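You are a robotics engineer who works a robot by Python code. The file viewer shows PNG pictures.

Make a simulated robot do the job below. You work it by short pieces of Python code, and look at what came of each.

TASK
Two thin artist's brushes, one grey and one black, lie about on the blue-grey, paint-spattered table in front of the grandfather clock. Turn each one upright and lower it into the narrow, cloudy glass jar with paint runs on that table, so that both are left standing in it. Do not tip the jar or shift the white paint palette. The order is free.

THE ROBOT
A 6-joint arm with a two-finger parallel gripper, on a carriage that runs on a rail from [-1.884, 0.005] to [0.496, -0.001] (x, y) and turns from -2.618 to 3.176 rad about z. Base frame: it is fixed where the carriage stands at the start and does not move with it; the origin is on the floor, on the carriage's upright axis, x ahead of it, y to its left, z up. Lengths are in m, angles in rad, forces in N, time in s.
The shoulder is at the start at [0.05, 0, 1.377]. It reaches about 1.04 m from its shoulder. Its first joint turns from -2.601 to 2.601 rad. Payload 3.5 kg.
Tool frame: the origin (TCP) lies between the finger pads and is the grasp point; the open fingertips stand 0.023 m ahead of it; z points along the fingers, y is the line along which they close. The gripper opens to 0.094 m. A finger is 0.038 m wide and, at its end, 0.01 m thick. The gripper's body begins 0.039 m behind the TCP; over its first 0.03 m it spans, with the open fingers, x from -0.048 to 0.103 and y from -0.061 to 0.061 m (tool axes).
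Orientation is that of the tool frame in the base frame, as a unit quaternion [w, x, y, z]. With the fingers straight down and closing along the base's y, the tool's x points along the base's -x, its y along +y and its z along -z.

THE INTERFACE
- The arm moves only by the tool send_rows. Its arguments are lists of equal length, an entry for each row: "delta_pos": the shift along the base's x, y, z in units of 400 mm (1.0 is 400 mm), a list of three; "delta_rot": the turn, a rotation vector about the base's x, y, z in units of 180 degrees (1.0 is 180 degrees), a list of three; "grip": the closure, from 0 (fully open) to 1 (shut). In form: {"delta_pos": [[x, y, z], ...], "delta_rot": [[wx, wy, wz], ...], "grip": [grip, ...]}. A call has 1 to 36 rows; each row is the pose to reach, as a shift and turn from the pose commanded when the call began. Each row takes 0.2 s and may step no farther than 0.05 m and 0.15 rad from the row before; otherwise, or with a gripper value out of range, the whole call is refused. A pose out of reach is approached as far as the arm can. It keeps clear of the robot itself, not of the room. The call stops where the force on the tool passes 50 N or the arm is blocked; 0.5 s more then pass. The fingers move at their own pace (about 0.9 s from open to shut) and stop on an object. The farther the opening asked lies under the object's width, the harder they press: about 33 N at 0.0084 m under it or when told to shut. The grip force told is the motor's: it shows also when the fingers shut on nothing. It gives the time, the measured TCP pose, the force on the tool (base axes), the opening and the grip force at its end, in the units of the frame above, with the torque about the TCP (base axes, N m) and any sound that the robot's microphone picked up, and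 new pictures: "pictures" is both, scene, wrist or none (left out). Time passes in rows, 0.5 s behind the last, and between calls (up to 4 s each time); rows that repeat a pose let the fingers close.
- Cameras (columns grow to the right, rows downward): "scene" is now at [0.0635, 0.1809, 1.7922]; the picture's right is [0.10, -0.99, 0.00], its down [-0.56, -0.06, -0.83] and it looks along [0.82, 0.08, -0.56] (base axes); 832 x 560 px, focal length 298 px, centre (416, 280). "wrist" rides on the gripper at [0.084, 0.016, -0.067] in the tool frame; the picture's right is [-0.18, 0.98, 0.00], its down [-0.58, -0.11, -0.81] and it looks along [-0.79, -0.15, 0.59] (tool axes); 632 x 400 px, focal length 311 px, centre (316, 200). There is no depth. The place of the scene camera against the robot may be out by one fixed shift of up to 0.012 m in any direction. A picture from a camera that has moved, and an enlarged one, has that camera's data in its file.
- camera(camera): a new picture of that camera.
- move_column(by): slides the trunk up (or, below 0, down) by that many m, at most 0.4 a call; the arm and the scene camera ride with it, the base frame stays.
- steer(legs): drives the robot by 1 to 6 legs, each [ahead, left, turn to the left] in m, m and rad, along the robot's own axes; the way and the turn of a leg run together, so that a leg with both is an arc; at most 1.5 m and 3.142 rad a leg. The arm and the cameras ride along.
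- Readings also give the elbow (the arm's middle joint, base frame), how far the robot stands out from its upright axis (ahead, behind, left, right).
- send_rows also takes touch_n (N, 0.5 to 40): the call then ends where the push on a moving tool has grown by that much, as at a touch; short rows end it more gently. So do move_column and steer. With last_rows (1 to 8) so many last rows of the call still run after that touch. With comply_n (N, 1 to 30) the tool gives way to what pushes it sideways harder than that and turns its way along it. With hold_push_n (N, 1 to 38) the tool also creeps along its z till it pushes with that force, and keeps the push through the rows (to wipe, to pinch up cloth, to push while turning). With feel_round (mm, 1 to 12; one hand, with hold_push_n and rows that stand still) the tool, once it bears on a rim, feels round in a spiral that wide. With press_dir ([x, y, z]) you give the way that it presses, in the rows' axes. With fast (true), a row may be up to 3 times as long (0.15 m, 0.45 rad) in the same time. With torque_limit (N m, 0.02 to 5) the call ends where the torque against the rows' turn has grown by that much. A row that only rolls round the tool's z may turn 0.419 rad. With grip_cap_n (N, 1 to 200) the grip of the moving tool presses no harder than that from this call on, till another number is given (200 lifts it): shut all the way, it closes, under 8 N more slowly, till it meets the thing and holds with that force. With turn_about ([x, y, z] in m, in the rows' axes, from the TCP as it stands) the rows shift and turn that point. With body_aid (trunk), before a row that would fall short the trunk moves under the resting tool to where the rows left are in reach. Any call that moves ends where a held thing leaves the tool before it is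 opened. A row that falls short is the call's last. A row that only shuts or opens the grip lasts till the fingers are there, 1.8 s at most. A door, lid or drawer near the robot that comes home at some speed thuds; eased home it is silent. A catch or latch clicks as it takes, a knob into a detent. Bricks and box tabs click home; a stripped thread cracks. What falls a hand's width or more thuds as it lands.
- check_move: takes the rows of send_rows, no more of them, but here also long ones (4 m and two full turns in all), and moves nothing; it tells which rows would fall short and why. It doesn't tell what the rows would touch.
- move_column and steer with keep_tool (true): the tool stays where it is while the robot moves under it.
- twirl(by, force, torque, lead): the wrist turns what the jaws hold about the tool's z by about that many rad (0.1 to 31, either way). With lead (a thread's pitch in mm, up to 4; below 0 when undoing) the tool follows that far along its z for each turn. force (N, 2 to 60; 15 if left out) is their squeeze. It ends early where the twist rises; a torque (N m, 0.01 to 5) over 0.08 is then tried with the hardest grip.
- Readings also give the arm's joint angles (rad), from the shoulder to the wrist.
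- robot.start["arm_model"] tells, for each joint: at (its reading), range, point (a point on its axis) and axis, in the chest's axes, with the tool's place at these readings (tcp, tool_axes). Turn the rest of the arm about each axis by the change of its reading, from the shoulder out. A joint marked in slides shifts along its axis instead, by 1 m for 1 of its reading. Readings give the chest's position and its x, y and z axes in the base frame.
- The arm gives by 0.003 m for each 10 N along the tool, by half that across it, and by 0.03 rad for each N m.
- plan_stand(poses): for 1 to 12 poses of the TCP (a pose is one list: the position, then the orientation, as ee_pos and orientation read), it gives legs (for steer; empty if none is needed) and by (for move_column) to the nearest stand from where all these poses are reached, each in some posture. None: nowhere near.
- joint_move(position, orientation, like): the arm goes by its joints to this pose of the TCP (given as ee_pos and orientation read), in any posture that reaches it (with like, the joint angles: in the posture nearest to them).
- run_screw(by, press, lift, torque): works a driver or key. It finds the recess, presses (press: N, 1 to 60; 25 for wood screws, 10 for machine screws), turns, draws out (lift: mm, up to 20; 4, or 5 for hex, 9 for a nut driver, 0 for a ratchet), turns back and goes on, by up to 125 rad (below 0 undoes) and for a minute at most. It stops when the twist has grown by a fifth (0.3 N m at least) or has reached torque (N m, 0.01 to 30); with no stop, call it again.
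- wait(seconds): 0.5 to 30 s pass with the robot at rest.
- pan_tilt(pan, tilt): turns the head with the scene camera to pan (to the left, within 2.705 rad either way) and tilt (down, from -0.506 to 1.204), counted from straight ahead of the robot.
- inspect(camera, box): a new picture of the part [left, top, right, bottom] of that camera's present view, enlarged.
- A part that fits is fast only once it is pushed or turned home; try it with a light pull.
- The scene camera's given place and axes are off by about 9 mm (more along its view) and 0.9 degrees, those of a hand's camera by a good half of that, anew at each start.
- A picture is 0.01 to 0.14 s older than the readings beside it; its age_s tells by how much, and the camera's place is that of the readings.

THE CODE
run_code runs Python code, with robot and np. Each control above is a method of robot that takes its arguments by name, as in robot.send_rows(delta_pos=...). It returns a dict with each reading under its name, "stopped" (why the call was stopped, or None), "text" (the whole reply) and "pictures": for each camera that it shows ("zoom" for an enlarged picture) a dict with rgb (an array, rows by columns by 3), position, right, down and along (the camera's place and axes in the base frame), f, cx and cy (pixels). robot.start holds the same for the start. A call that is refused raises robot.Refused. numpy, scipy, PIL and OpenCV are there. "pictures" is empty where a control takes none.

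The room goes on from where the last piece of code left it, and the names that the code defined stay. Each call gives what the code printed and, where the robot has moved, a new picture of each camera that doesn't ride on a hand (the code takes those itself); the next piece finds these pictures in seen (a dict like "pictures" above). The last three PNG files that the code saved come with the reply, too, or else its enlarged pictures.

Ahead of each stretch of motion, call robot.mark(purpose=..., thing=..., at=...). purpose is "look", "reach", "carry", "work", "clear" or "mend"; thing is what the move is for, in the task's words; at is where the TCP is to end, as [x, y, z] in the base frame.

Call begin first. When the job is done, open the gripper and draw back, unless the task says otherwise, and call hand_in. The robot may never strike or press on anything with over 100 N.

Request:
begin()

```text
The code runs in /workdir/runs/start0.
t: 0.0
ee_pos: [0.3553, 0.4574, 1.2046]
orientation: [0.0, 0.0, 1.0, -0.001]
ft_force: [0.0, -0.2, 0.0]
ft_torque: [0.02, 0.0, 0.03]
opening: 0.0937
grip_force: 0.1
joint angles: [-0.981, 0.0, 0.075, 0.075, 0.0, -1.571, 0.981]
elbow: [0.2984, 0.3732, 1.3777]
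trunk travel left (down, up): [-0.902, 0.068]
robot x, y, heading: [0.0013, 0.0012, -0.002]
stands out: [0.706, 2.094, 0.517, 0.218]
chest position: [0.001, 0.0001, 1.3755]
chest axes: [[1.0, 0.0, 0.0], [0.0, 1.0, 0.0], [0.0, 0.0, 1.0]]
head pan, tilt: [0.099, 0.595]
at 0 s; pictures: scene
```

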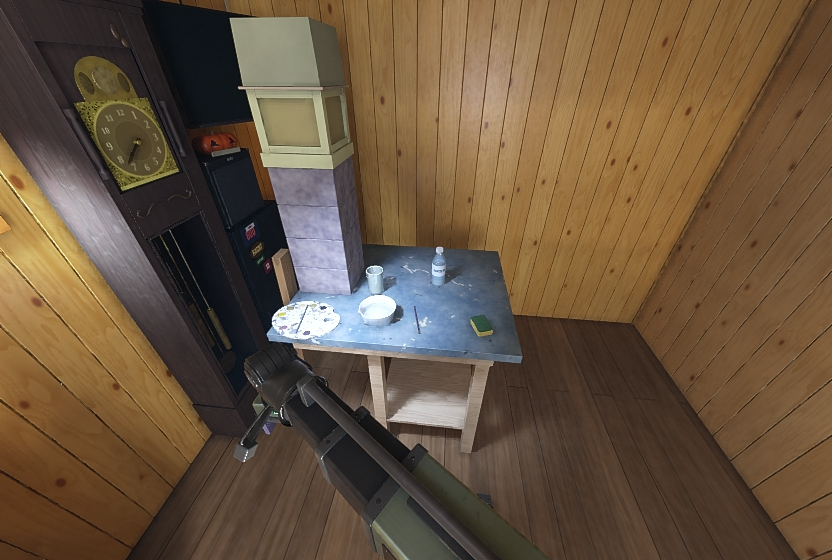

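```python
print(robot.start.keys())
print(robot.start['arm_model'])
p=robot.start['pictures']['scene']
print({k:v for k,v in p.items() if k!='rgb'})
z1=robot.inspect(camera='scene',box=[255,230,535,380])
z2=robot.inspect(camera='scene',box=[265,255,405,350])
z3=robot.inspect(camera='scene',box=[345,255,485,350])
print(z1['text'])
```

```text
dict_keys(['stopped', 'text', 't', 'ee_pos', 'orientation', 'ft_force', 'ft_torque', 'opening', 'grip_force', 'joint angles', 'elbow', 'trunk travel left (down, up)', 'robot x, y, heading', 'stands out', 'chest position', 'chest axes', 'head pan, tilt', 'pictures', 'arm_model'])
{'at': [-0.98018, 0.0, 0.0747, 0.0747, 0.0, -1.5708, 0.98018], 'range': [[-2.56563, 2.56563], [0.0, 0.0], [0.0, 0.24435], [0.0, 0.24435], [-2.86234, 2.86234], [-2.00713, 2.00713], [-3.00197, 3.00197]], 'point': [[0.05, 0.0, -0.11], [0.05, 0.0, 0.0], [0.2475, 0.2946, 0.0], [0.3003, 0.3733, 0.0], [0.3003, 0.3733, 0.0], [0.3559, 0.4564, 0.0], [0.3559, 0.4564, -0.065]], 'axis': [[0.0, 0.0, -1.0], [0.0, 0.0, 0.0], [0.5569, 0.8306, 0.0], [0.5569, 0.8306, 0.0], [0.5569, 0.8306, 0.0], [0.8306, -0.5568, 0.0], [0.0, 0.0, -1.0]], 'slides': [False, False, True, True, False, False, False], 'tcp': [0.3559, 0.4564, -0.172], 'tool_axes': [[-1.0, 0.0, 0.0], [0.0, 1.0, 0.0], [0.0, 0.0, -1.0]]}
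{'position': array([0.0635, 0.1809, 1.7922]), 'right': array([ 0.0999, -0.995 ,  0.    ]), 'down': array([-0.558 , -0.056 , -0.8279]), 'along': array([ 0.8238,  0.0827, -0.5608]), 'f': 298.3, 'cx': 416.0, 'cy': 280.0, 'age_s': 0.05}
2.97 times; it has an f, cx and cy of its own
at 0 s; pictures: 002_zoom.png, 003_zoom.png, 004_zoom.png
```

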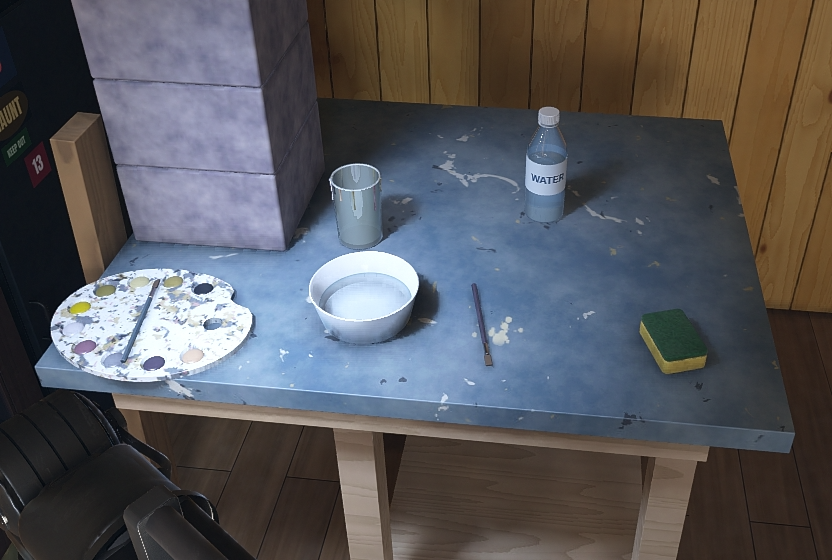

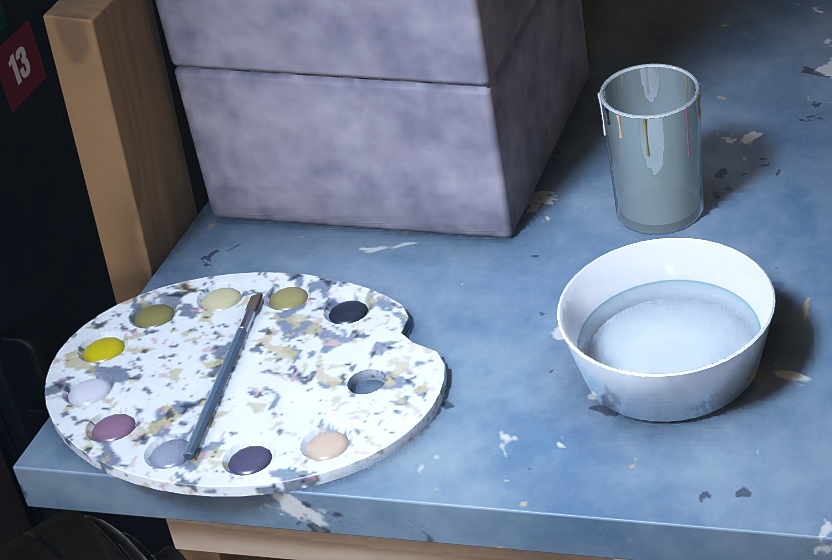

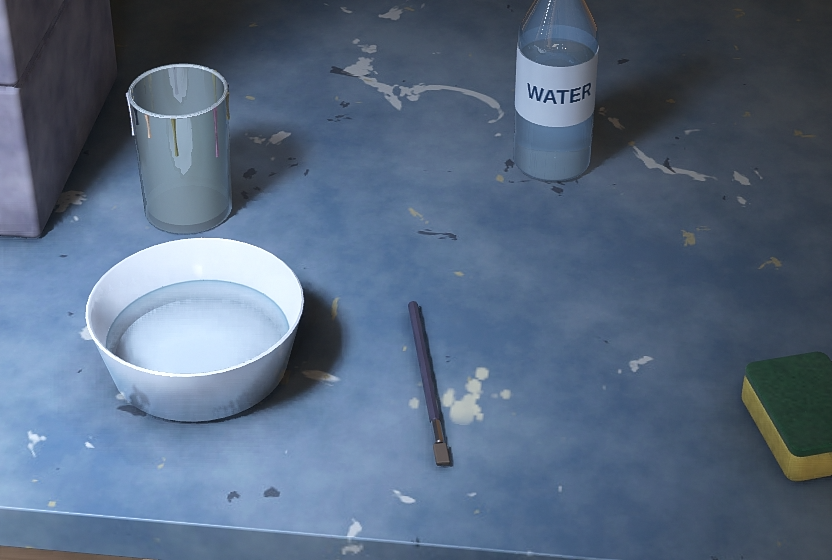

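```python
from PIL import Image
import cv2
from scipy.spatial.transform import Rotation as R
def ray(p,u,v):
    d=np.array(p['along'])+np.array(p['right'])*(u-p['cx'])/p['f']+np.array(p['down'])*(v-p['cy'])/p['f']
    return np.array(p['position']),d/np.linalg.norm(d)
def onz(p,u,v,z):
    o,d=ray(p,u,v); return o+d*(z-o[2])/d[2]
def proj(p,X):
    d=np.array(X)-np.array(p['position']); w=d@np.array(p['along'])
    return np.stack([p['cx']+p['f']*(d@np.array(p['right']))/w,p['cy']+p['f']*(d@np.array(p['down']))/w],-1)
def tri(obs):
    A=np.zeros((3,3));b=np.zeros(3)
    for p,u,v in obs:
        o,d=ray(p,u,v);M=np.eye(3)-np.outer(d,d);A+=M;b+=M@o
    X=np.linalg.solve(A,b)
    return X,[np.round(proj(p,X)-[u,v],1) for p,u,v in obs]
def save(p,n): Image.fromarray(p['rgb'] if isinstance(p,dict) else p).save(n)
S0=robot.start['pictures']['scene']
A1,A2,A3=[z['pictures']['zoom'] for z in (z1,z2,z3)]
np.set_printoptions(precision=4,suppress=True)
for z in (0.75,0.85,0.95):
    print(z,'black',onz(A3,413,302,z),onz(A3,443,465,z),'grey',onz(A2,189,458,z),onz(A2,257,294,z),'jar',onz(A2,660,212,z),'corners',onz(A1,36,366,z),onz(A1,794,433,z),'pillar',onz(A2,513,237,z))
w=robot.camera(camera='wrist');W0=w['pictures']['wrist'];save(W0,'w0.png')
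print({k:v for k,v in W0.items() if k!='rgb'})
```

```text
0.75 black [1.3371 0.3171 0.75  ] [1.1261 0.2699 0.75  ] grey [1.0735 0.8758 0.75  ] [1.2899 0.906  0.75  ] jar [1.4562 0.556  0.75  ] corners [1.0507 1.0158 0.75  ] [ 1.0291 -0.2046  0.75  ] pillar [1.4009 0.691  0.75  ]
0.85 black [1.2149 0.304  0.85  ] [1.0241 0.2613 0.85  ] grey [0.9766 0.8091 0.85  ] [1.1722 0.8364 0.85  ] jar [1.3226 0.52   0.85  ] corners [0.956  0.9357 0.85  ] [ 0.9365 -0.1676  0.85  ] pillar [1.2725 0.6421 0.85  ]
0.95 black [1.0927 0.291  0.95  ] [0.9222 0.2528 0.95  ] grey [0.8797 0.7425 0.95  ] [1.0545 0.7668 0.95  ] jar [1.1889 0.484  0.95  ] corners [0.8613 0.8556 0.95  ] [ 0.8438 -0.1306  0.95  ] pillar [1.1442 0.5931 0.95  ]
{'position': array([0.272 , 0.472 , 1.2719]), 'right': array([ 0.1822,  0.9832, -0.0012]), 'down': array([ 0.5809, -0.1067,  0.8069]), 'along': array([ 0.7933, -0.1478, -0.5906]), 'f': 310.9, 'cx': 316.0, 'cy': 200.0, 'age_s': 0.053}
at 0 s; pictures: w0.png
```

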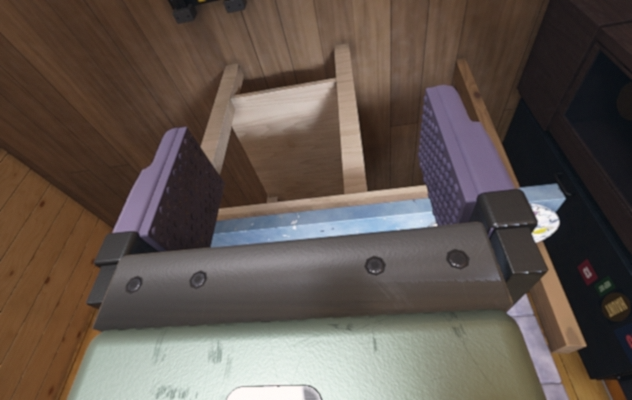

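```python
B1=robot.inspect(camera='wrist',box=[490,165,610,255])['pictures']['zoom']
B2=robot.inspect(camera='wrist',box=[220,170,380,270])['pictures']['zoom']
A4=robot.inspect(camera='scene',box=[350,305,490,400])['pictures']['zoom']
```

```text
at 0 s; pictures: 006_zoom.png, 007_zoom.png, 008_zoom.png
```

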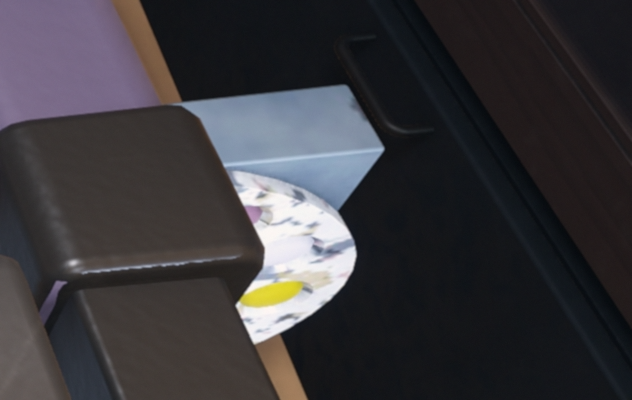

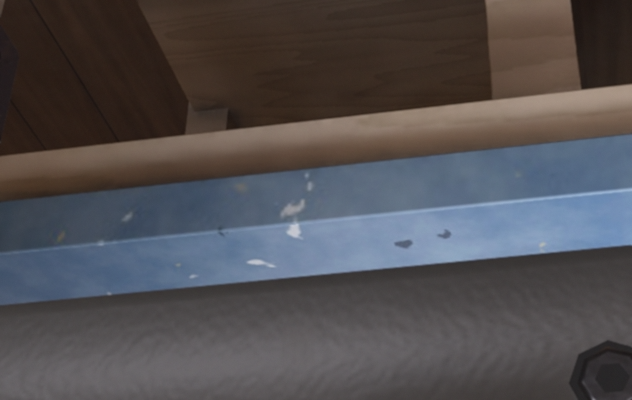

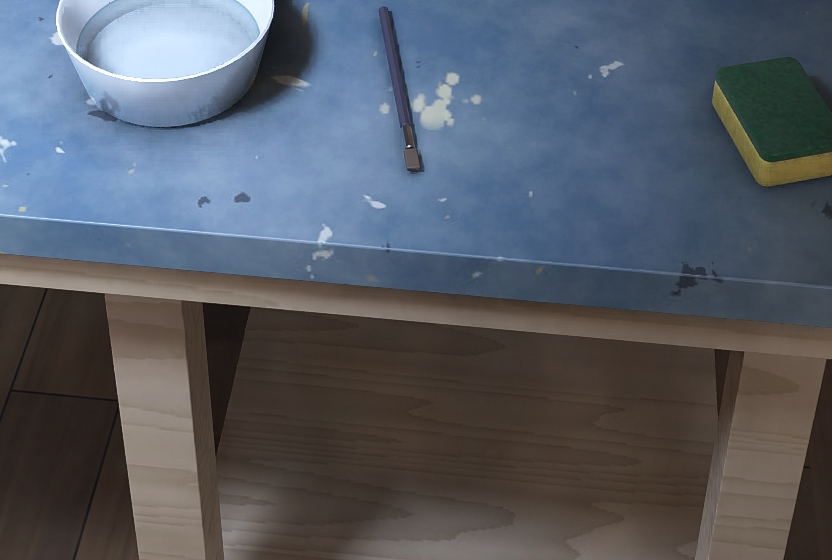

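```python
print(tri([(B1,384,149),(A2,14,467)]))
print(tri([(B1,272,293),(A2,102,349)]))
print(tri([(B2,403,244),(A4,242,197)]))
print(tri([(B2,445,234),(A4,204,201)]))
print(tri([(B2,261,263),(A4,375,202)]))
print(tri([(B2,542,245),(A4,22,209)]))
```

```text
(array([0.9822, 0.9589, 0.8205]), [array([ 1.7, -0. ]), array([ 1.1, -0. ])])
(array([1.0991, 0.9377, 0.842 ]), [array([4.5, 0.4]), array([3. , 0.4])])
(array([0.9422, 0.3703, 0.8813]), [array([11.9, 11.3]), array([ 8.8, 11.7])])
(array([0.9395, 0.3975, 0.878 ]), [array([11.8, 10.7]), array([ 8.7, 11. ])])
(array([0.944 , 0.2763, 0.8842]), [array([10.3, 10.9]), array([ 7.5, 11.6])])
(array([0.8075, 0.4714, 0.9812]), [array([37.6, 33.6]), array([24.6, 30.2])])
at 0 s; pictures: none, as the robot has not moved
```

```python
robot.mark(purpose='reach',thing='the brushes on the table',at=[0.85,0.456,1.205])
r=robot.steer(legs=[[0.494,0,0]])
print(r['text'])
S1=r['pictures']['scene'];print({k:v for k,v in S1.items() if k!='rgb'})
```

```text
t: 3.0
ee_pos: [0.8432, 0.456, 1.2046]
orientation: [-0.001, -0.002, 1.0, 0.0]
ft_force: [0.0, -0.7, -0.2]
ft_torque: [-0.03, 0.0, 0.01]
opening: 0.0937
grip_force: 0.1
joint angles: [-0.981, 0.0, 0.075, 0.075, 0.0, -1.571, 0.981]
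elbow: [0.7879, 0.3733, 1.3798]
trunk travel left (down, up): [-0.902, 0.068]
robot x, y, heading: [0.492, -0.0026, 0.004]
stands out: [0.407, 2.584, 0.517, 0.218]
chest position: [0.4889, -0.0014, 1.3763]
chest axes: [[1.0, 0.0032, 0.0002], [-0.0032, 1.0, 0.0], [-0.0002, 0.0, 1.0]]
head pan, tilt: [0.099, 0.595]
{'position': array([0.5518, 0.1801, 1.7922]), 'right': array([ 0.1031, -0.9947,  0.0001]), 'down': array([-0.5576, -0.0579, -0.8281]), 'along': array([ 0.8237,  0.0854, -0.5606]), 'f': 298.3, 'cx': 416.0, 'cy': 280.0, 'age_s': 0.033}
at 3 s; pictures: scene
```

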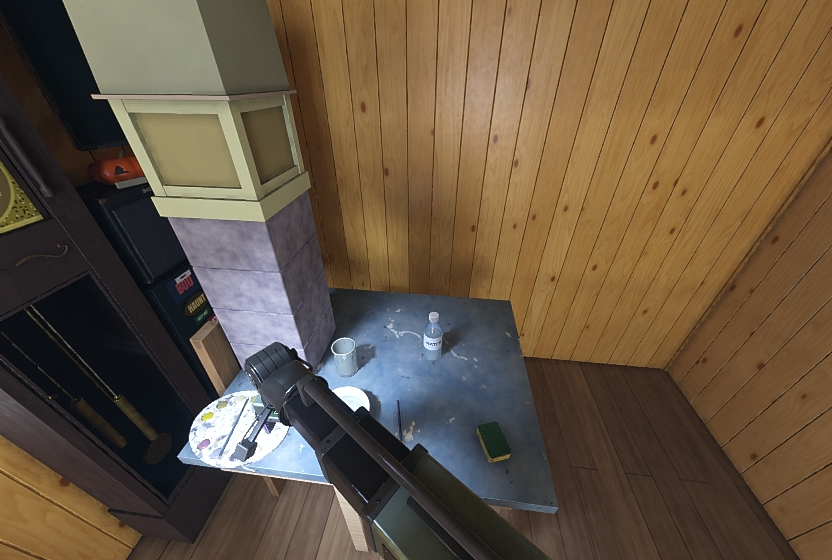

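```python
C1=robot.inspect(camera='scene',box=[165,380,305,475])['pictures']['zoom']
C2=robot.inspect(camera='scene',box=[305,305,455,405])['pictures']['zoom']
C3=robot.inspect(camera='scene',box=[345,375,485,470])['pictures']['zoom']
```

```text
at 3 s; pictures: 011_zoom.png, 012_zoom.png, 013_zoom.png
```

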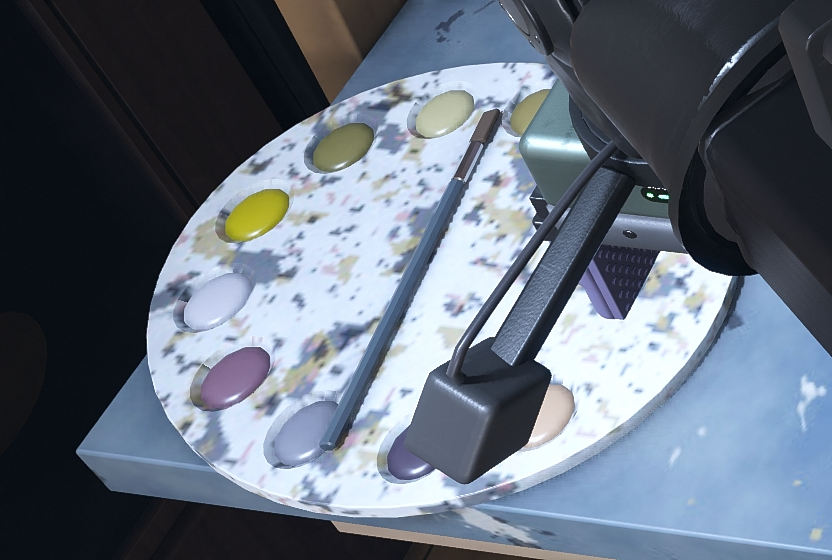

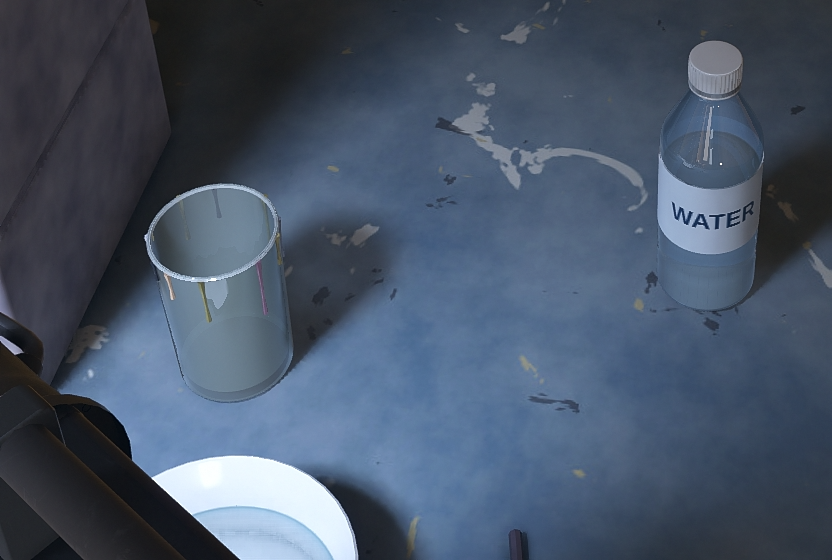

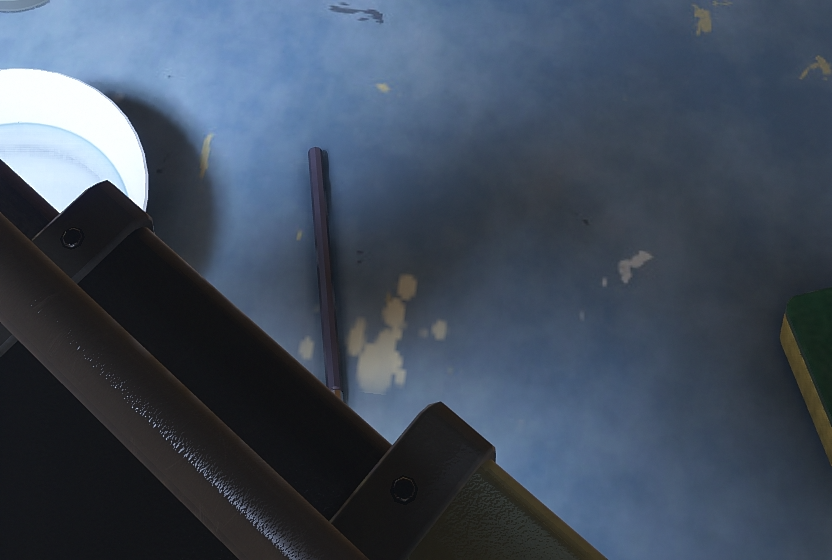

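```python
W1=robot.camera(camera='wrist')['pictures']['wrist'];save(W1,'w1.png')
print({k:v for k,v in W1.items() if k!='rgb'})
```

```text
{'position': array([0.7597, 0.4718, 1.2718]), 'right': array([ 0.1786,  0.9839, -0.0005]), 'down': array([ 0.5828, -0.1054,  0.8057]), 'along': array([ 0.7927, -0.1441, -0.5922]), 'f': 310.9, 'cx': 316.0, 'cy': 200.0, 'age_s': 0.035}
at 3 s; pictures: w1.png
```

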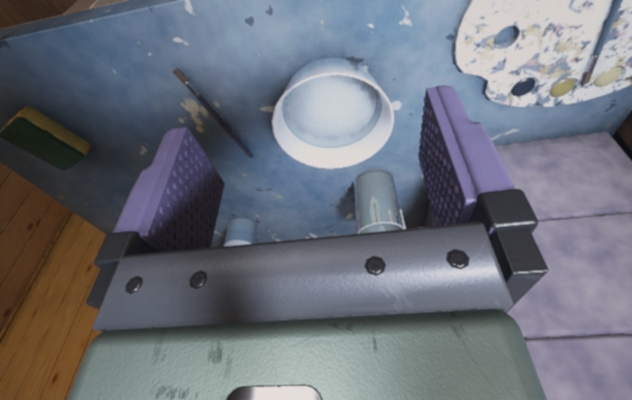

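```python
D1=robot.inspect(camera='wrist',box=[130,0,390,170])['pictures']['zoom']
D2=robot.inspect(camera='wrist',box=[430,0,632,150])['pictures']['zoom']
D3=robot.inspect(camera='wrist',box=[220,120,430,250])['pictures']['zoom']
for n,o in dict(corner=[(A2,14,467),(C1,76,451)],yellow=[(A2,102,349),(C1,257,214)],greyend=[(A2,189,457),(C1,328,445)],greytip=[(A2,257,294),(C1,492,111)],
 blackend=[(A3,413,302),(C3,316,149)],blackfer=[(A3,436,420),(C3,335,389)],spot=[(A3,459,273),(C3,383,88)],spot2=[(A3,505,394),(C3,440,329)],spot3=[(A3,413,403),(C3,306,348)],
 jarrim=[(A2,650,90),(C2,213,232)],jarbot=[(A2,659,208),(C2,236,358)],cornerR=[(A1,794,433),(S1,557,507)]).items():
    print(n,tri(o))
```

```text
corner (array([0.8958, 0.8876, 0.9126]), [array([-1.6, -0.9]), array([2.5, 0.9])])
yellow (array([1.0122, 0.8767, 0.9222]), [array([-0.4, -0.3]), array([0.5, 0.2])])
greyend (array([0.9055, 0.7613, 0.9252]), [array([-2. , -1.1]), array([3.1, 1.1])])
greytip (array([1.0765, 0.7806, 0.9319]), [array([-1.1, -0.7]), array([1.6, 0.7])])
blackend (array([1.1293, 0.2969, 0.9204]), [array([-2.5, -0.5]), array([3.5, 0.6])])
blackfer (array([1.0015, 0.2673, 0.9168]), [array([-3.4, -0.6]), array([4.9, 0.8])])
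spot (array([1.1751, 0.2649, 0.9158]), [array([-2.9, -0.5]), array([3.9, 0.6])])
spot2 (array([1.0401, 0.2193, 0.9112]), [array([-2.9, -0.4]), array([4. , 0.5])])
spot3 (array([1.0227, 0.2858, 0.9122]), [array([-2.8, -0.5]), array([3.9, 0.7])])
jarrim (array([1.2337, 0.4966, 1.0387]), [array([-1.9, -0.9]), array([2.5, 0.9])])
jarbot (array([1.2356, 0.4985, 0.9197]), [array([-1.7, -0.7]), array([2.1, 0.7])])
cornerR (array([ 0.8872, -0.1444,  0.902 ]), [array([-2.9,  0.4]), array([1.6, 0. ])])
at 3 s; pictures: 015_zoom.png, 016_zoom.png, 017_zoom.png
```

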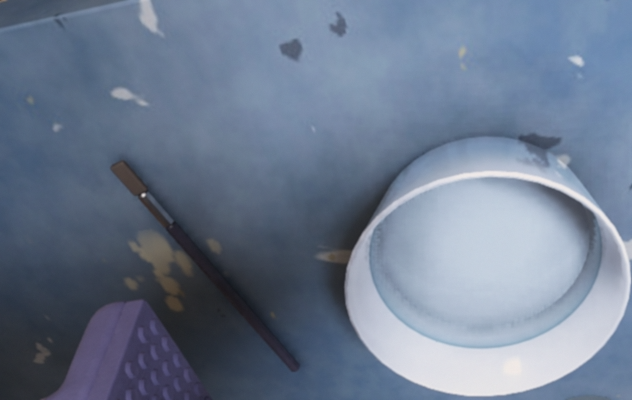

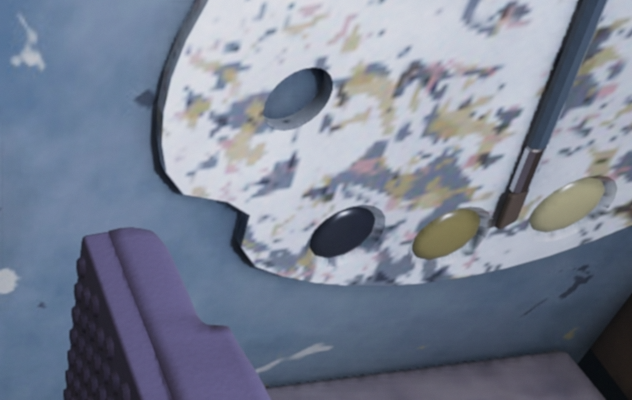

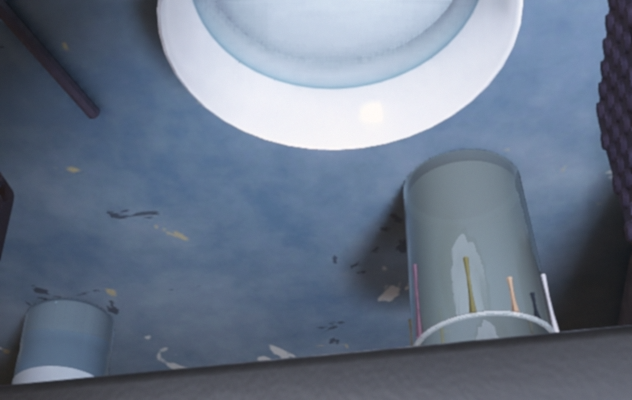

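```python
from scipy.optimize import least_squares
for p in (S0,A1,A2,A3,A4,S1,C1,C2,C3): p['cam']=0
for p in (W0,B1,B2,W1,D1,D2,D3): p['cam']=1
PTS=dict(
T_corner=[(A2,14,467),(C1,76,451),(B1,384,149)],
yellow=[(A2,102,349),(C1,257,214),(B1,272,293)],
T_dark1=[(A4,242,197),(B2,403,244),(D1,291,49)],
T_dark2=[(A4,204,201),(B2,445,234),(D1,338,26)],
T_white=[(A4,375,202),(B2,261,263),(D1,128,96)],
T_spot=[(A3,459,273),(C3,383,88),(D3,73,170),(C2,579,473)],
T_spot2=[(A3,505,394),(C3,440,329),(D1,131,283)],
T_spot3=[(A3,413,403),(C3,306,348),(D1,214,246)],
T_w2=[(A3,89,445),(D1,576,61)],
T_w3=[(A3,640,363),(C3,634,265),(D1,42,352)],
T_w4=[(A3,279,137),(C2,364,235),(D3,389,293)],
blackend=[(A3,413,303),(C3,316,150),(D1,295,367),(D3,94,113)],
blackfer=[(A3,436,420),(C3,335,389),(D1,172,227)],
blacktip=[(A3,443,465),(D1,118,164)],
greytip=[(A2,257,294),(C1,492,111),(D2,505,226)],
greyfer=[(C1,459,179),(D2,533,150)],
greyend=[(A2,189,457),(C1,328,445)],
pale=[(A2,222,298),(C1,444,113),(D2,568,203)],
pink=[(A2,690,157),(C2,266,314),(D3,415,265)],
olive=[(A2,649,156),(C2,210,321),(D3,466,258)],
orange=[(A2,621,138),(C2,172,300),(D3,510,277)],
jarrim=[(A2,650,90),(C2,213,232)],
jarbot=[(A2,659,208),(C2,236,358)])
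CAL=np.zeros((2,6))
def cor(p,cal=None):
    c=(CAL if cal is None else cal)[p['cam']]
    M=np.stack([p['right'],p['down'],p['along']],1)
    M2=M@R.from_rotvec(c[3:]).as_matrix()
    q=dict(p);q['position']=p['position']+M@c[:3];q['right'],q['down'],q['along']=M2.T
    return q
def bundle(PTS,extra=None,verbose=True):
    names=list(PTS)
    x0=np.concatenate([np.zeros(12),[0.9]]+[tri(PTS[n])[0] for n in names])
    def res(x):
        cal=x[:12].reshape(2,6);out=[]
        out+=list(cal[0,:3]/0.008)+list(cal[0,3:]/0.011)+list(cal[1,:3]/0.004)+list(cal[1,3:]/0.006)
        cache={}
        for i,n in enumerate(names):
            X=x[13+3*i:16+3*i]
            for p,u,v in PTS[n]:
                if id(p) not in cache: cache[id(p)]=cor(p,cal)
                out+=list((proj(cache[id(p)],X)-[u,v])/p['f']/(0.0015 if p['cam']==0 else 0.003))
            if n.startswith('T_'): out.append((X[2]-x[12])/0.0005)
        if extra: out+=list(extra(cal,x[12],{n:x[13+3*i:16+3*i] for i,n in enumerate(names)}))
        return np.array(out)
    s=least_squares(res,x0,loss='soft_l1')
    cov=np.linalg.inv(s.jac.T@s.jac);sd=np.sqrt(np.diag(cov))
    P={n:s.x[13+3*i:16+3*i] for i,n in enumerate(names)}
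    if verbose:
        print('rms',np.sqrt(np.mean(s.fun**2)),'max',abs(s.fun).max(),'cal',s.x[:12].reshape(2,6),'table',s.x[12],sd[12])
        for i,n in enumerate(names): print(n,P[n],sd[13+3*i:16+3*i])
    return s.x[:12].reshape(2,6),s.x[12],P
CAL,ZT,P=bundle(PTS)
```

```text
rms 0.2968005404388113 max 1.510117117067289 cal [[ 0.0078  0.0121 -0.0011 -0.0081 -0.0048 -0.0108]
 [ 0.0018  0.0015 -0.0002  0.001  -0.0048  0.0034]] table 0.89026053127708 0.0046879514341688425
T_corner [0.8774 0.8819 0.8902] [0.0044 0.0057 0.0047]
yellow [0.9959 0.8734 0.8969] [0.0047 0.0056 0.0058]
T_dark1 [0.9115 0.3661 0.8903] [0.0041 0.0049 0.0047]
T_dark2 [0.9056 0.3921 0.8903] [0.0041 0.0048 0.0047]
T_white [0.9179 0.2743 0.8903] [0.0042 0.005  0.0047]
T_spot [1.1692 0.2598 0.8903] [0.0043 0.005  0.0047]
T_spot2 [1.0303 0.2118 0.8903] [0.0042 0.0051 0.0047]
T_spot3 [1.0128 0.2785 0.8903] [0.0042 0.005  0.0047]
T_w2 [0.943  0.5045 0.8903] [0.0041 0.0048 0.0047]
T_w3 [1.077  0.1133 0.8902] [0.0044 0.0052 0.0047]
T_w4 [1.3452 0.4388 0.8902] [0.0046 0.005  0.0047]
blackend [1.1218 0.2915 0.8934] [0.0048 0.005  0.0055]
blackfer [0.9929 0.2605 0.8936] [0.0044 0.005  0.0052]
blacktip [0.9503 0.2503 0.8926] [0.0045 0.0051 0.0054]
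greytip [1.0633 0.7787 0.9052] [0.0058 0.0063 0.0069]
greyfer [1.024  0.7738 0.903 ] [0.0097 0.0115 0.0139]
greyend [0.8896 0.7565 0.9017] [0.0048 0.0058 0.0065]
pale [1.0618 0.8088 0.8985] [0.0058 0.0066 0.007 ]
pink [1.2118 0.4631 0.9592] [0.0058 0.0049 0.006 ]
olive [1.1928 0.4917 0.9712] [0.0058 0.0049 0.0059]
orange [1.1934 0.5137 0.9865] [0.0059 0.0049 0.0059]
jarrim [1.2286 0.4959 1.0107] [0.0083 0.0057 0.0084]
jarbot [1.2282 0.4964 0.8918] [0.0081 0.0057 0.009 ]
at 3 s; pictures: none, as the robot has not moved
```

```python
def circ(pts):
    pts=np.array(pts)[:,:2];A=np.c_[2*pts,np.ones(len(pts))];s=np.linalg.lstsq(A,(pts**2).sum(1),rcond=None)[0]
    return s[:2],np.sqrt(s[2]+s[:2]@s[:2])
print('jar rim',circ([onz(cor(C2),u,v,1.011) for u,v in [(147,240),(221,184),(280,222),(205,282)]]))
print('jar rim',circ([onz(cor(A2),u,v,1.011) for u,v in [(599,95),(653,64),(701,88),(647,118)]]))
for z in (0.94,0.95,0.96): print('bowl',z,circ([onz(cor(A2),u,v,z) for u,v in [(557,314),(672,238),(775,300),(660,376)]]),circ([onz(cor(D1),u,v,z) for u,v in [(346,290),(490,172),(630,275),(490,396)]]))
print('pillar',onz(cor(A2),513,237,ZT),onz(cor(A2),213,215,ZT),onz(cor(C2),171,135,ZT))
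print('bottle',onz(cor(C2),706,275,ZT),tri([(cor(C2),715,60),(cor(A1),549,111)]))
print('lantern corner',tri([(cor(S0),334,168),(cor(S1),266,221)]))
print('black dia',np.linalg.norm(onz(cor(C3),316,270,0.895)-onz(cor(C3),332,270,0.895)))
print('grey dia',np.linalg.norm(onz(cor(C1),392,300,0.903)-onz(cor(C1),412,300,0.903)))
E1=robot.inspect(camera='wrist',box=[160,60,270,165])['pictures']['zoom'];E1['cam']=1
E2=robot.inspect(camera='scene',box=[205,390,275,465])['pictures']['zoom'];E2['cam']=0
E3=robot.inspect(camera='scene',box=[215,330,365,470])['pictures']['zoom'];E3['cam']=0
```

```text
jar rim (array([1.229 , 0.4955]), np.float64(0.04052090020571553))
jar rim (array([1.2277, 0.4954]), np.float64(0.04075908482455813))
bowl 0.94 (array([1.0481, 0.4473]), np.float64(0.08060363228895412)) (array([1.0456, 0.4432]), np.float64(0.08199170036369792))
bowl 0.95 (array([1.0364, 0.4441]), np.float64(0.07964725951682038)) (array([1.0371, 0.4441]), np.float64(0.07953031476415728))
bowl 0.96 (array([1.0246, 0.4408]), np.float64(0.0786908867446954)) (array([1.0285, 0.445 ]), np.float64(0.0770689291646284))
pillar [1.1764 0.6087 0.8903] [1.1763 0.8683 0.8903] [1.4276 0.6095 0.8903]
bottle [1.3374 0.1926 0.8903] (array([1.329 , 0.194 , 1.0962]), [array([0., 0.]), array([-0., -0.])])
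lantern corner (array([1.1629, 0.5985, 1.4948]), [array([0.1, 0.1]), array([-0.2, -0.2])])
black dia 0.008444036788070429
grey dia 0.010091820346427572
at 3 s; pictures: 018_zoom.png, 019_zoom.png, 020_zoom.png
```

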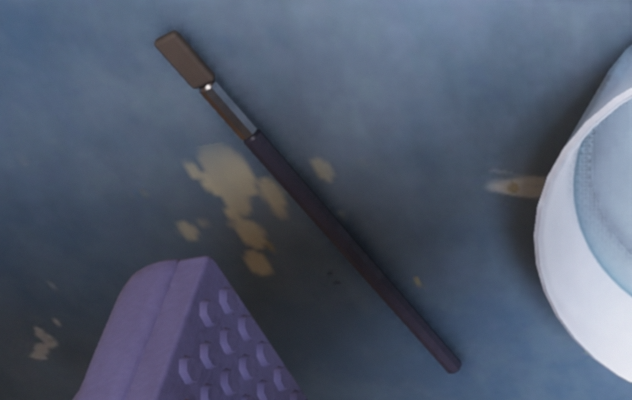

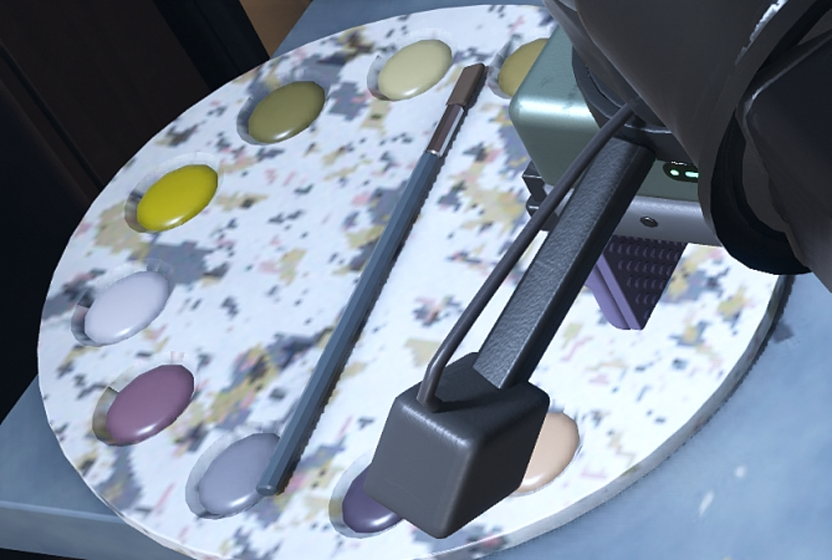

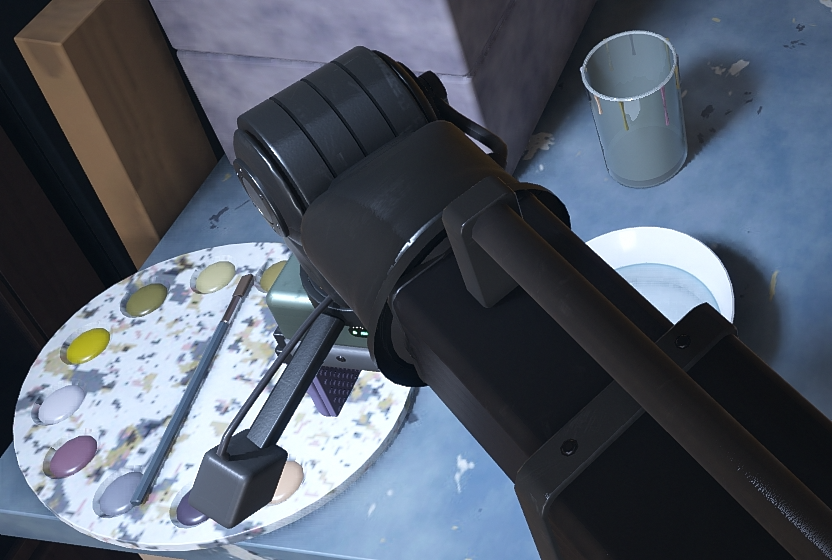

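```python
def Rq(q): return R.from_quat([q[1],q[2],q[3],q[0]])
def qR(Rm):
    q=Rm.as_quat();return [float(q[3]),float(q[0]),float(q[1]),float(q[2])]
cur=r
T=Rq(cur['orientation']);p0=np.array(cur['ee_pos'])
def padpt(u,v,y):
    o,d=ray(cor(W1),u,v);o=T.inv().apply(o-p0);d=T.inv().apply(d);return o+d*(y-o[1])/d[1]
for u,v in [(186,127),(224,181),(210,247),(141,238)]: print('L',padpt(u,v,-0.047))
for u,v in [(426,89),(419,155),(436,224),(467,204)]: print('R',padpt(u,v,0.047))
for dz in (-0.02,-0.05,-0.1,-0.2):
    print(dz,robot.check_move(delta_pos=[[0,0,dz/0.4]],delta_rot=[[0,0,0]],grip=[0])['text'])
F1=robot.inspect(camera='wrist',box=[90,100,270,260])['pictures']['zoom']
F2=robot.inspect(camera='wrist',box=[380,70,560,240])['pictures']['zoom']
```

```text
L [ 0.0128 -0.047   0.026 ]
L [-0.0217 -0.047   0.0269]
L [-0.0225 -0.047  -0.0079]
L [ 0.0142 -0.047  -0.0239]
R [0.0017 0.047  0.0408]
R [-0.0361  0.047   0.0407]
R [-0.039   0.047   0.0024]
R [ 0.0021  0.047  -0.0159]
-0.02 would fall short: row 1 (row 1: the arm can't take that pose from this posture; short by 0.02 m and 0.0 rad; no clear posture reaches the last pose from here; with body_aid the robot looks for a place from which the rows are in reach)
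-0.05 would fall short: row 1 (row 1: the arm can't take that pose from this posture; short by 0.05 m and 0.0 rad; the last pose is in reach with the trunk moved by -0.05 m; with body_aid the robot looks for a place from which the rows are in reach)
-0.1 would fall short: row 1 (row 1: the arm can't take that pose from this posture; short by 0.1 m and 0.0 rad; the last pose is in reach with the trunk moved by -0.1 m; with body_aid the robot looks for a place from which the rows are in reach)
-0.2 would fall short: row 1 (row 1: the arm can't take that pose from this posture; short by 0.2 m and 0.0 rad; the last pose is in reach with the trunk moved by -0.2 m; with body_aid the robot looks for a place from which the rows are in reach)
at 3 s; pictures: scene, 025_zoom.png, 026_zoom.png
```

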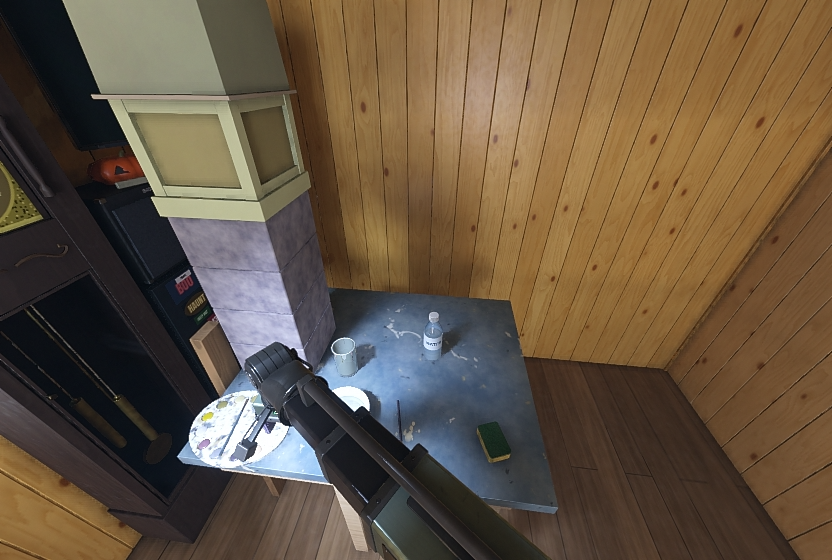

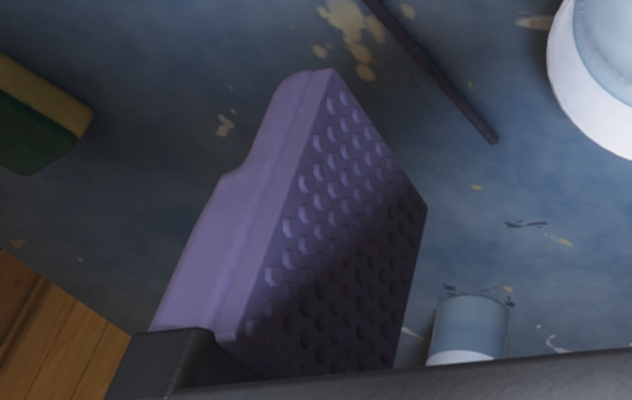

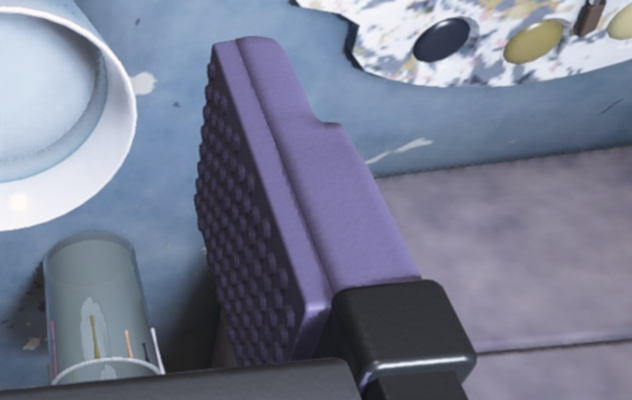

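```python
R0=R.from_matrix(np.array([[0,0,-1],[0,1,0],[1,0,0]]).T)
def fk(j,st):
    C=R.from_matrix(np.array(st['chest axes']).T);c=np.array(st['chest position'])
    A=C*R.from_euler('z',-j[0]);W=c+C.apply([0.05,0,0])+A.apply([0.4+j[2]+j[3],0,0])
    Rt=A*R.from_euler('x',j[4])*R.from_euler('y',-j[5])*R.from_euler('x',j[6])*R0
    return W+Rt.apply([0,0,0.172]),Rt
print(fk(cur['joint angles'],cur)[0],qR(fk(cur['joint angles'],cur)[1]))
def down(xdir):
    x=np.array([xdir[0],xdir[1],0.]);x/=np.linalg.norm(x);z=np.array([0,0,-1.]);return R.from_matrix(np.stack([x,np.cross(z,x),z],1))
def rows(poses,grips,base):
    p0,T0=base
    return dict(delta_pos=[((p-p0)/0.4).tolist() for p,T in poses],delta_rot=[((T*T0.inv()).as_rotvec()/np.pi).tolist() for p,T in poses],grip=[float(g) for g in grips])
def ease(n):
    t=np.arange(1,n+1)/n;return 0.5*t+0.5*(3*t*t-2*t**3)
def pose(st): return np.array(st['ee_pos']),Rq(st['orientation'])
def line(base,p1,T1,n):
    p0,T0=base;rv=(T1*T0.inv()).as_rotvec()
    return [(p0+(p1-p0)*s,R.from_rotvec(rv*s)*T0) for s in ease(n)]
db=P['blacktip']-P['blackend'];db[2]=0;db/=np.linalg.norm(db)
G=P['blackend']+0.130*db
b=pose(cur);tgt=np.array([G[0],G[1],b[0][2]])
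GOPEN=1-0.036/0.094
rw=rows(line(b,tgt,down(db),8),GOPEN*ease(8),b)
ck=robot.check_move(**rw)['text'];print(ck)
if 'short' not in ck:
    robot.mark(purpose='reach',thing='black brush',at=[G[0],G[1],ZT+0.024])
    cur=robot.send_rows(**rw,pictures='wrist');print(cur['text'])
    W2=cur['pictures']['wrist'];W2['cam']=1;save(W2,'w2.png');st2=cur
    G1=robot.inspect(camera='wrist',box=[158,0,632,300])['pictures']['zoom'];G1['cam']=1;save(G1,'g1.png')
    cur=robot.move_column(by=-0.235);print(cur['text'])
    W3=robot.camera(camera='wrist')['pictures']['wrist'];W3['cam']=1;save(W3,'w3.png');st3=cur
```

```text
[0.8434 0.4568 1.2044] [4.349441675621791e-05, -0.0015999853606057024, 0.9999987154877877, -8.472222946748536e-05]
every row is in reach
t: 5.0
ee_pos: [0.9959, 0.2614, 1.2044]
orientation: [-0.001, -0.115, 0.993, 0.002]
ft_force: [-0.5, 0.7, 1.0]
ft_torque: [-0.02, 0.0, 0.01]
opening: 0.0357
grip_force: 0.2
joint angles: [-0.518, 0.0, 0.063, 0.063, 0.003, -1.573, 0.29]
elbow: [0.9114, 0.2148, 1.3765]
joints allow a turn about the tool's z of: [2.618, -3.142]
trunk travel left (down, up): [-0.902, 0.068]
robot x, y, heading: [0.4925, -0.0026, 0.004]
stands out: [0.558, 2.585, 0.314, 0.218]
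chest position: [0.4901, -0.0011, 1.377]
chest axes: [[1.0, 0.0032, 0.0001], [-0.0032, 1.0, -0.0001], [-0.0001, 0.0001, 1.0]]
head pan, tilt: [0.099, 0.595]
t: 8.1
ee_pos: [0.9954, 0.2605, 0.9696]
orientation: [-0.001, -0.115, 0.993, 0.001]
ft_force: [0.0, 0.2, -0.2]
ft_torque: [-0.01, -0.01, 0.03]
opening: 0.0357
grip_force: 0.0
joint angles: [-0.518, 0.0, 0.063, 0.063, 0.002, -1.573, 0.29]
elbow: [0.9136, 0.2092, 1.1383]
trunk travel left (down, up): [-0.667, 0.303]
robot x, y, heading: [0.4925, -0.0026, 0.004]
stands out: [0.558, 2.585, 0.314, 0.218]
chest position: [0.4895, -0.0017, 1.1414]
chest axes: [[1.0, 0.0032, 0.0], [-0.0032, 1.0, 0.0], [0.0, 0.0, 1.0]]
head pan, tilt: [0.099, 0.595]
at 8 s; pictures: scene, w2.png, g1.png, w3.png
```

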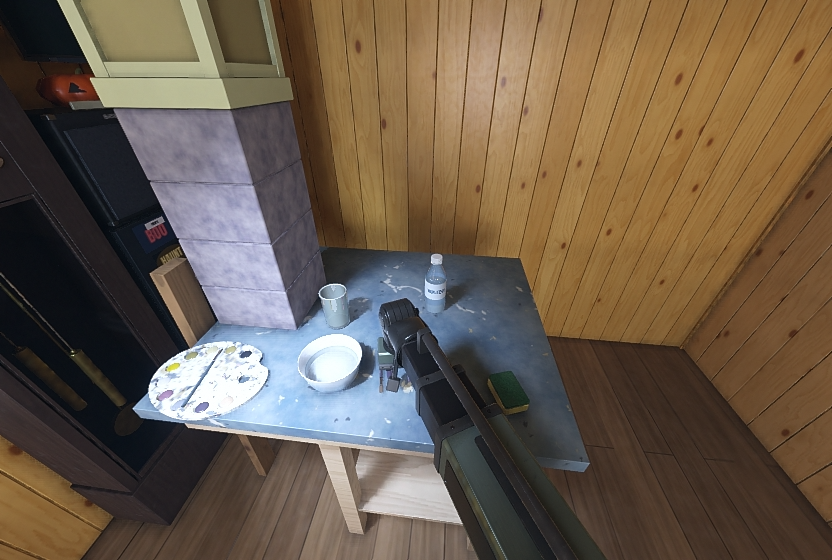

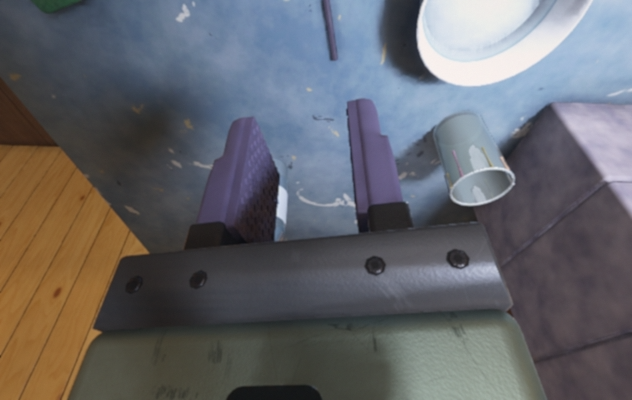

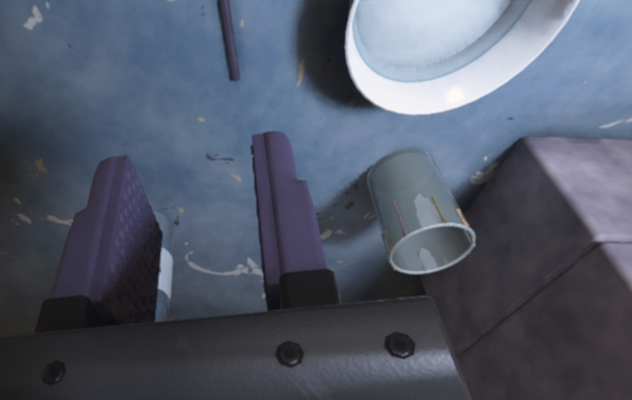

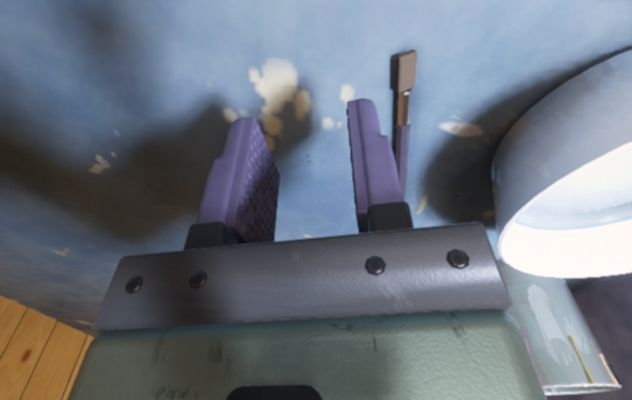

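```python
S3=seen['scene'];S3['cam']=0
H1=robot.inspect(camera='wrist',box=[230,30,530,230])['pictures']['zoom'];H1['cam']=1
H2=robot.inspect(camera='scene',box=[320,330,460,425])['pictures']['zoom'];H2['cam']=0
H3=robot.inspect(camera='scene',box=[128,325,283,430])['pictures']['zoom'];H3['cam']=0
```

```text
at 8 s; pictures: 034_zoom.png, 035_zoom.png, 036_zoom.png
```

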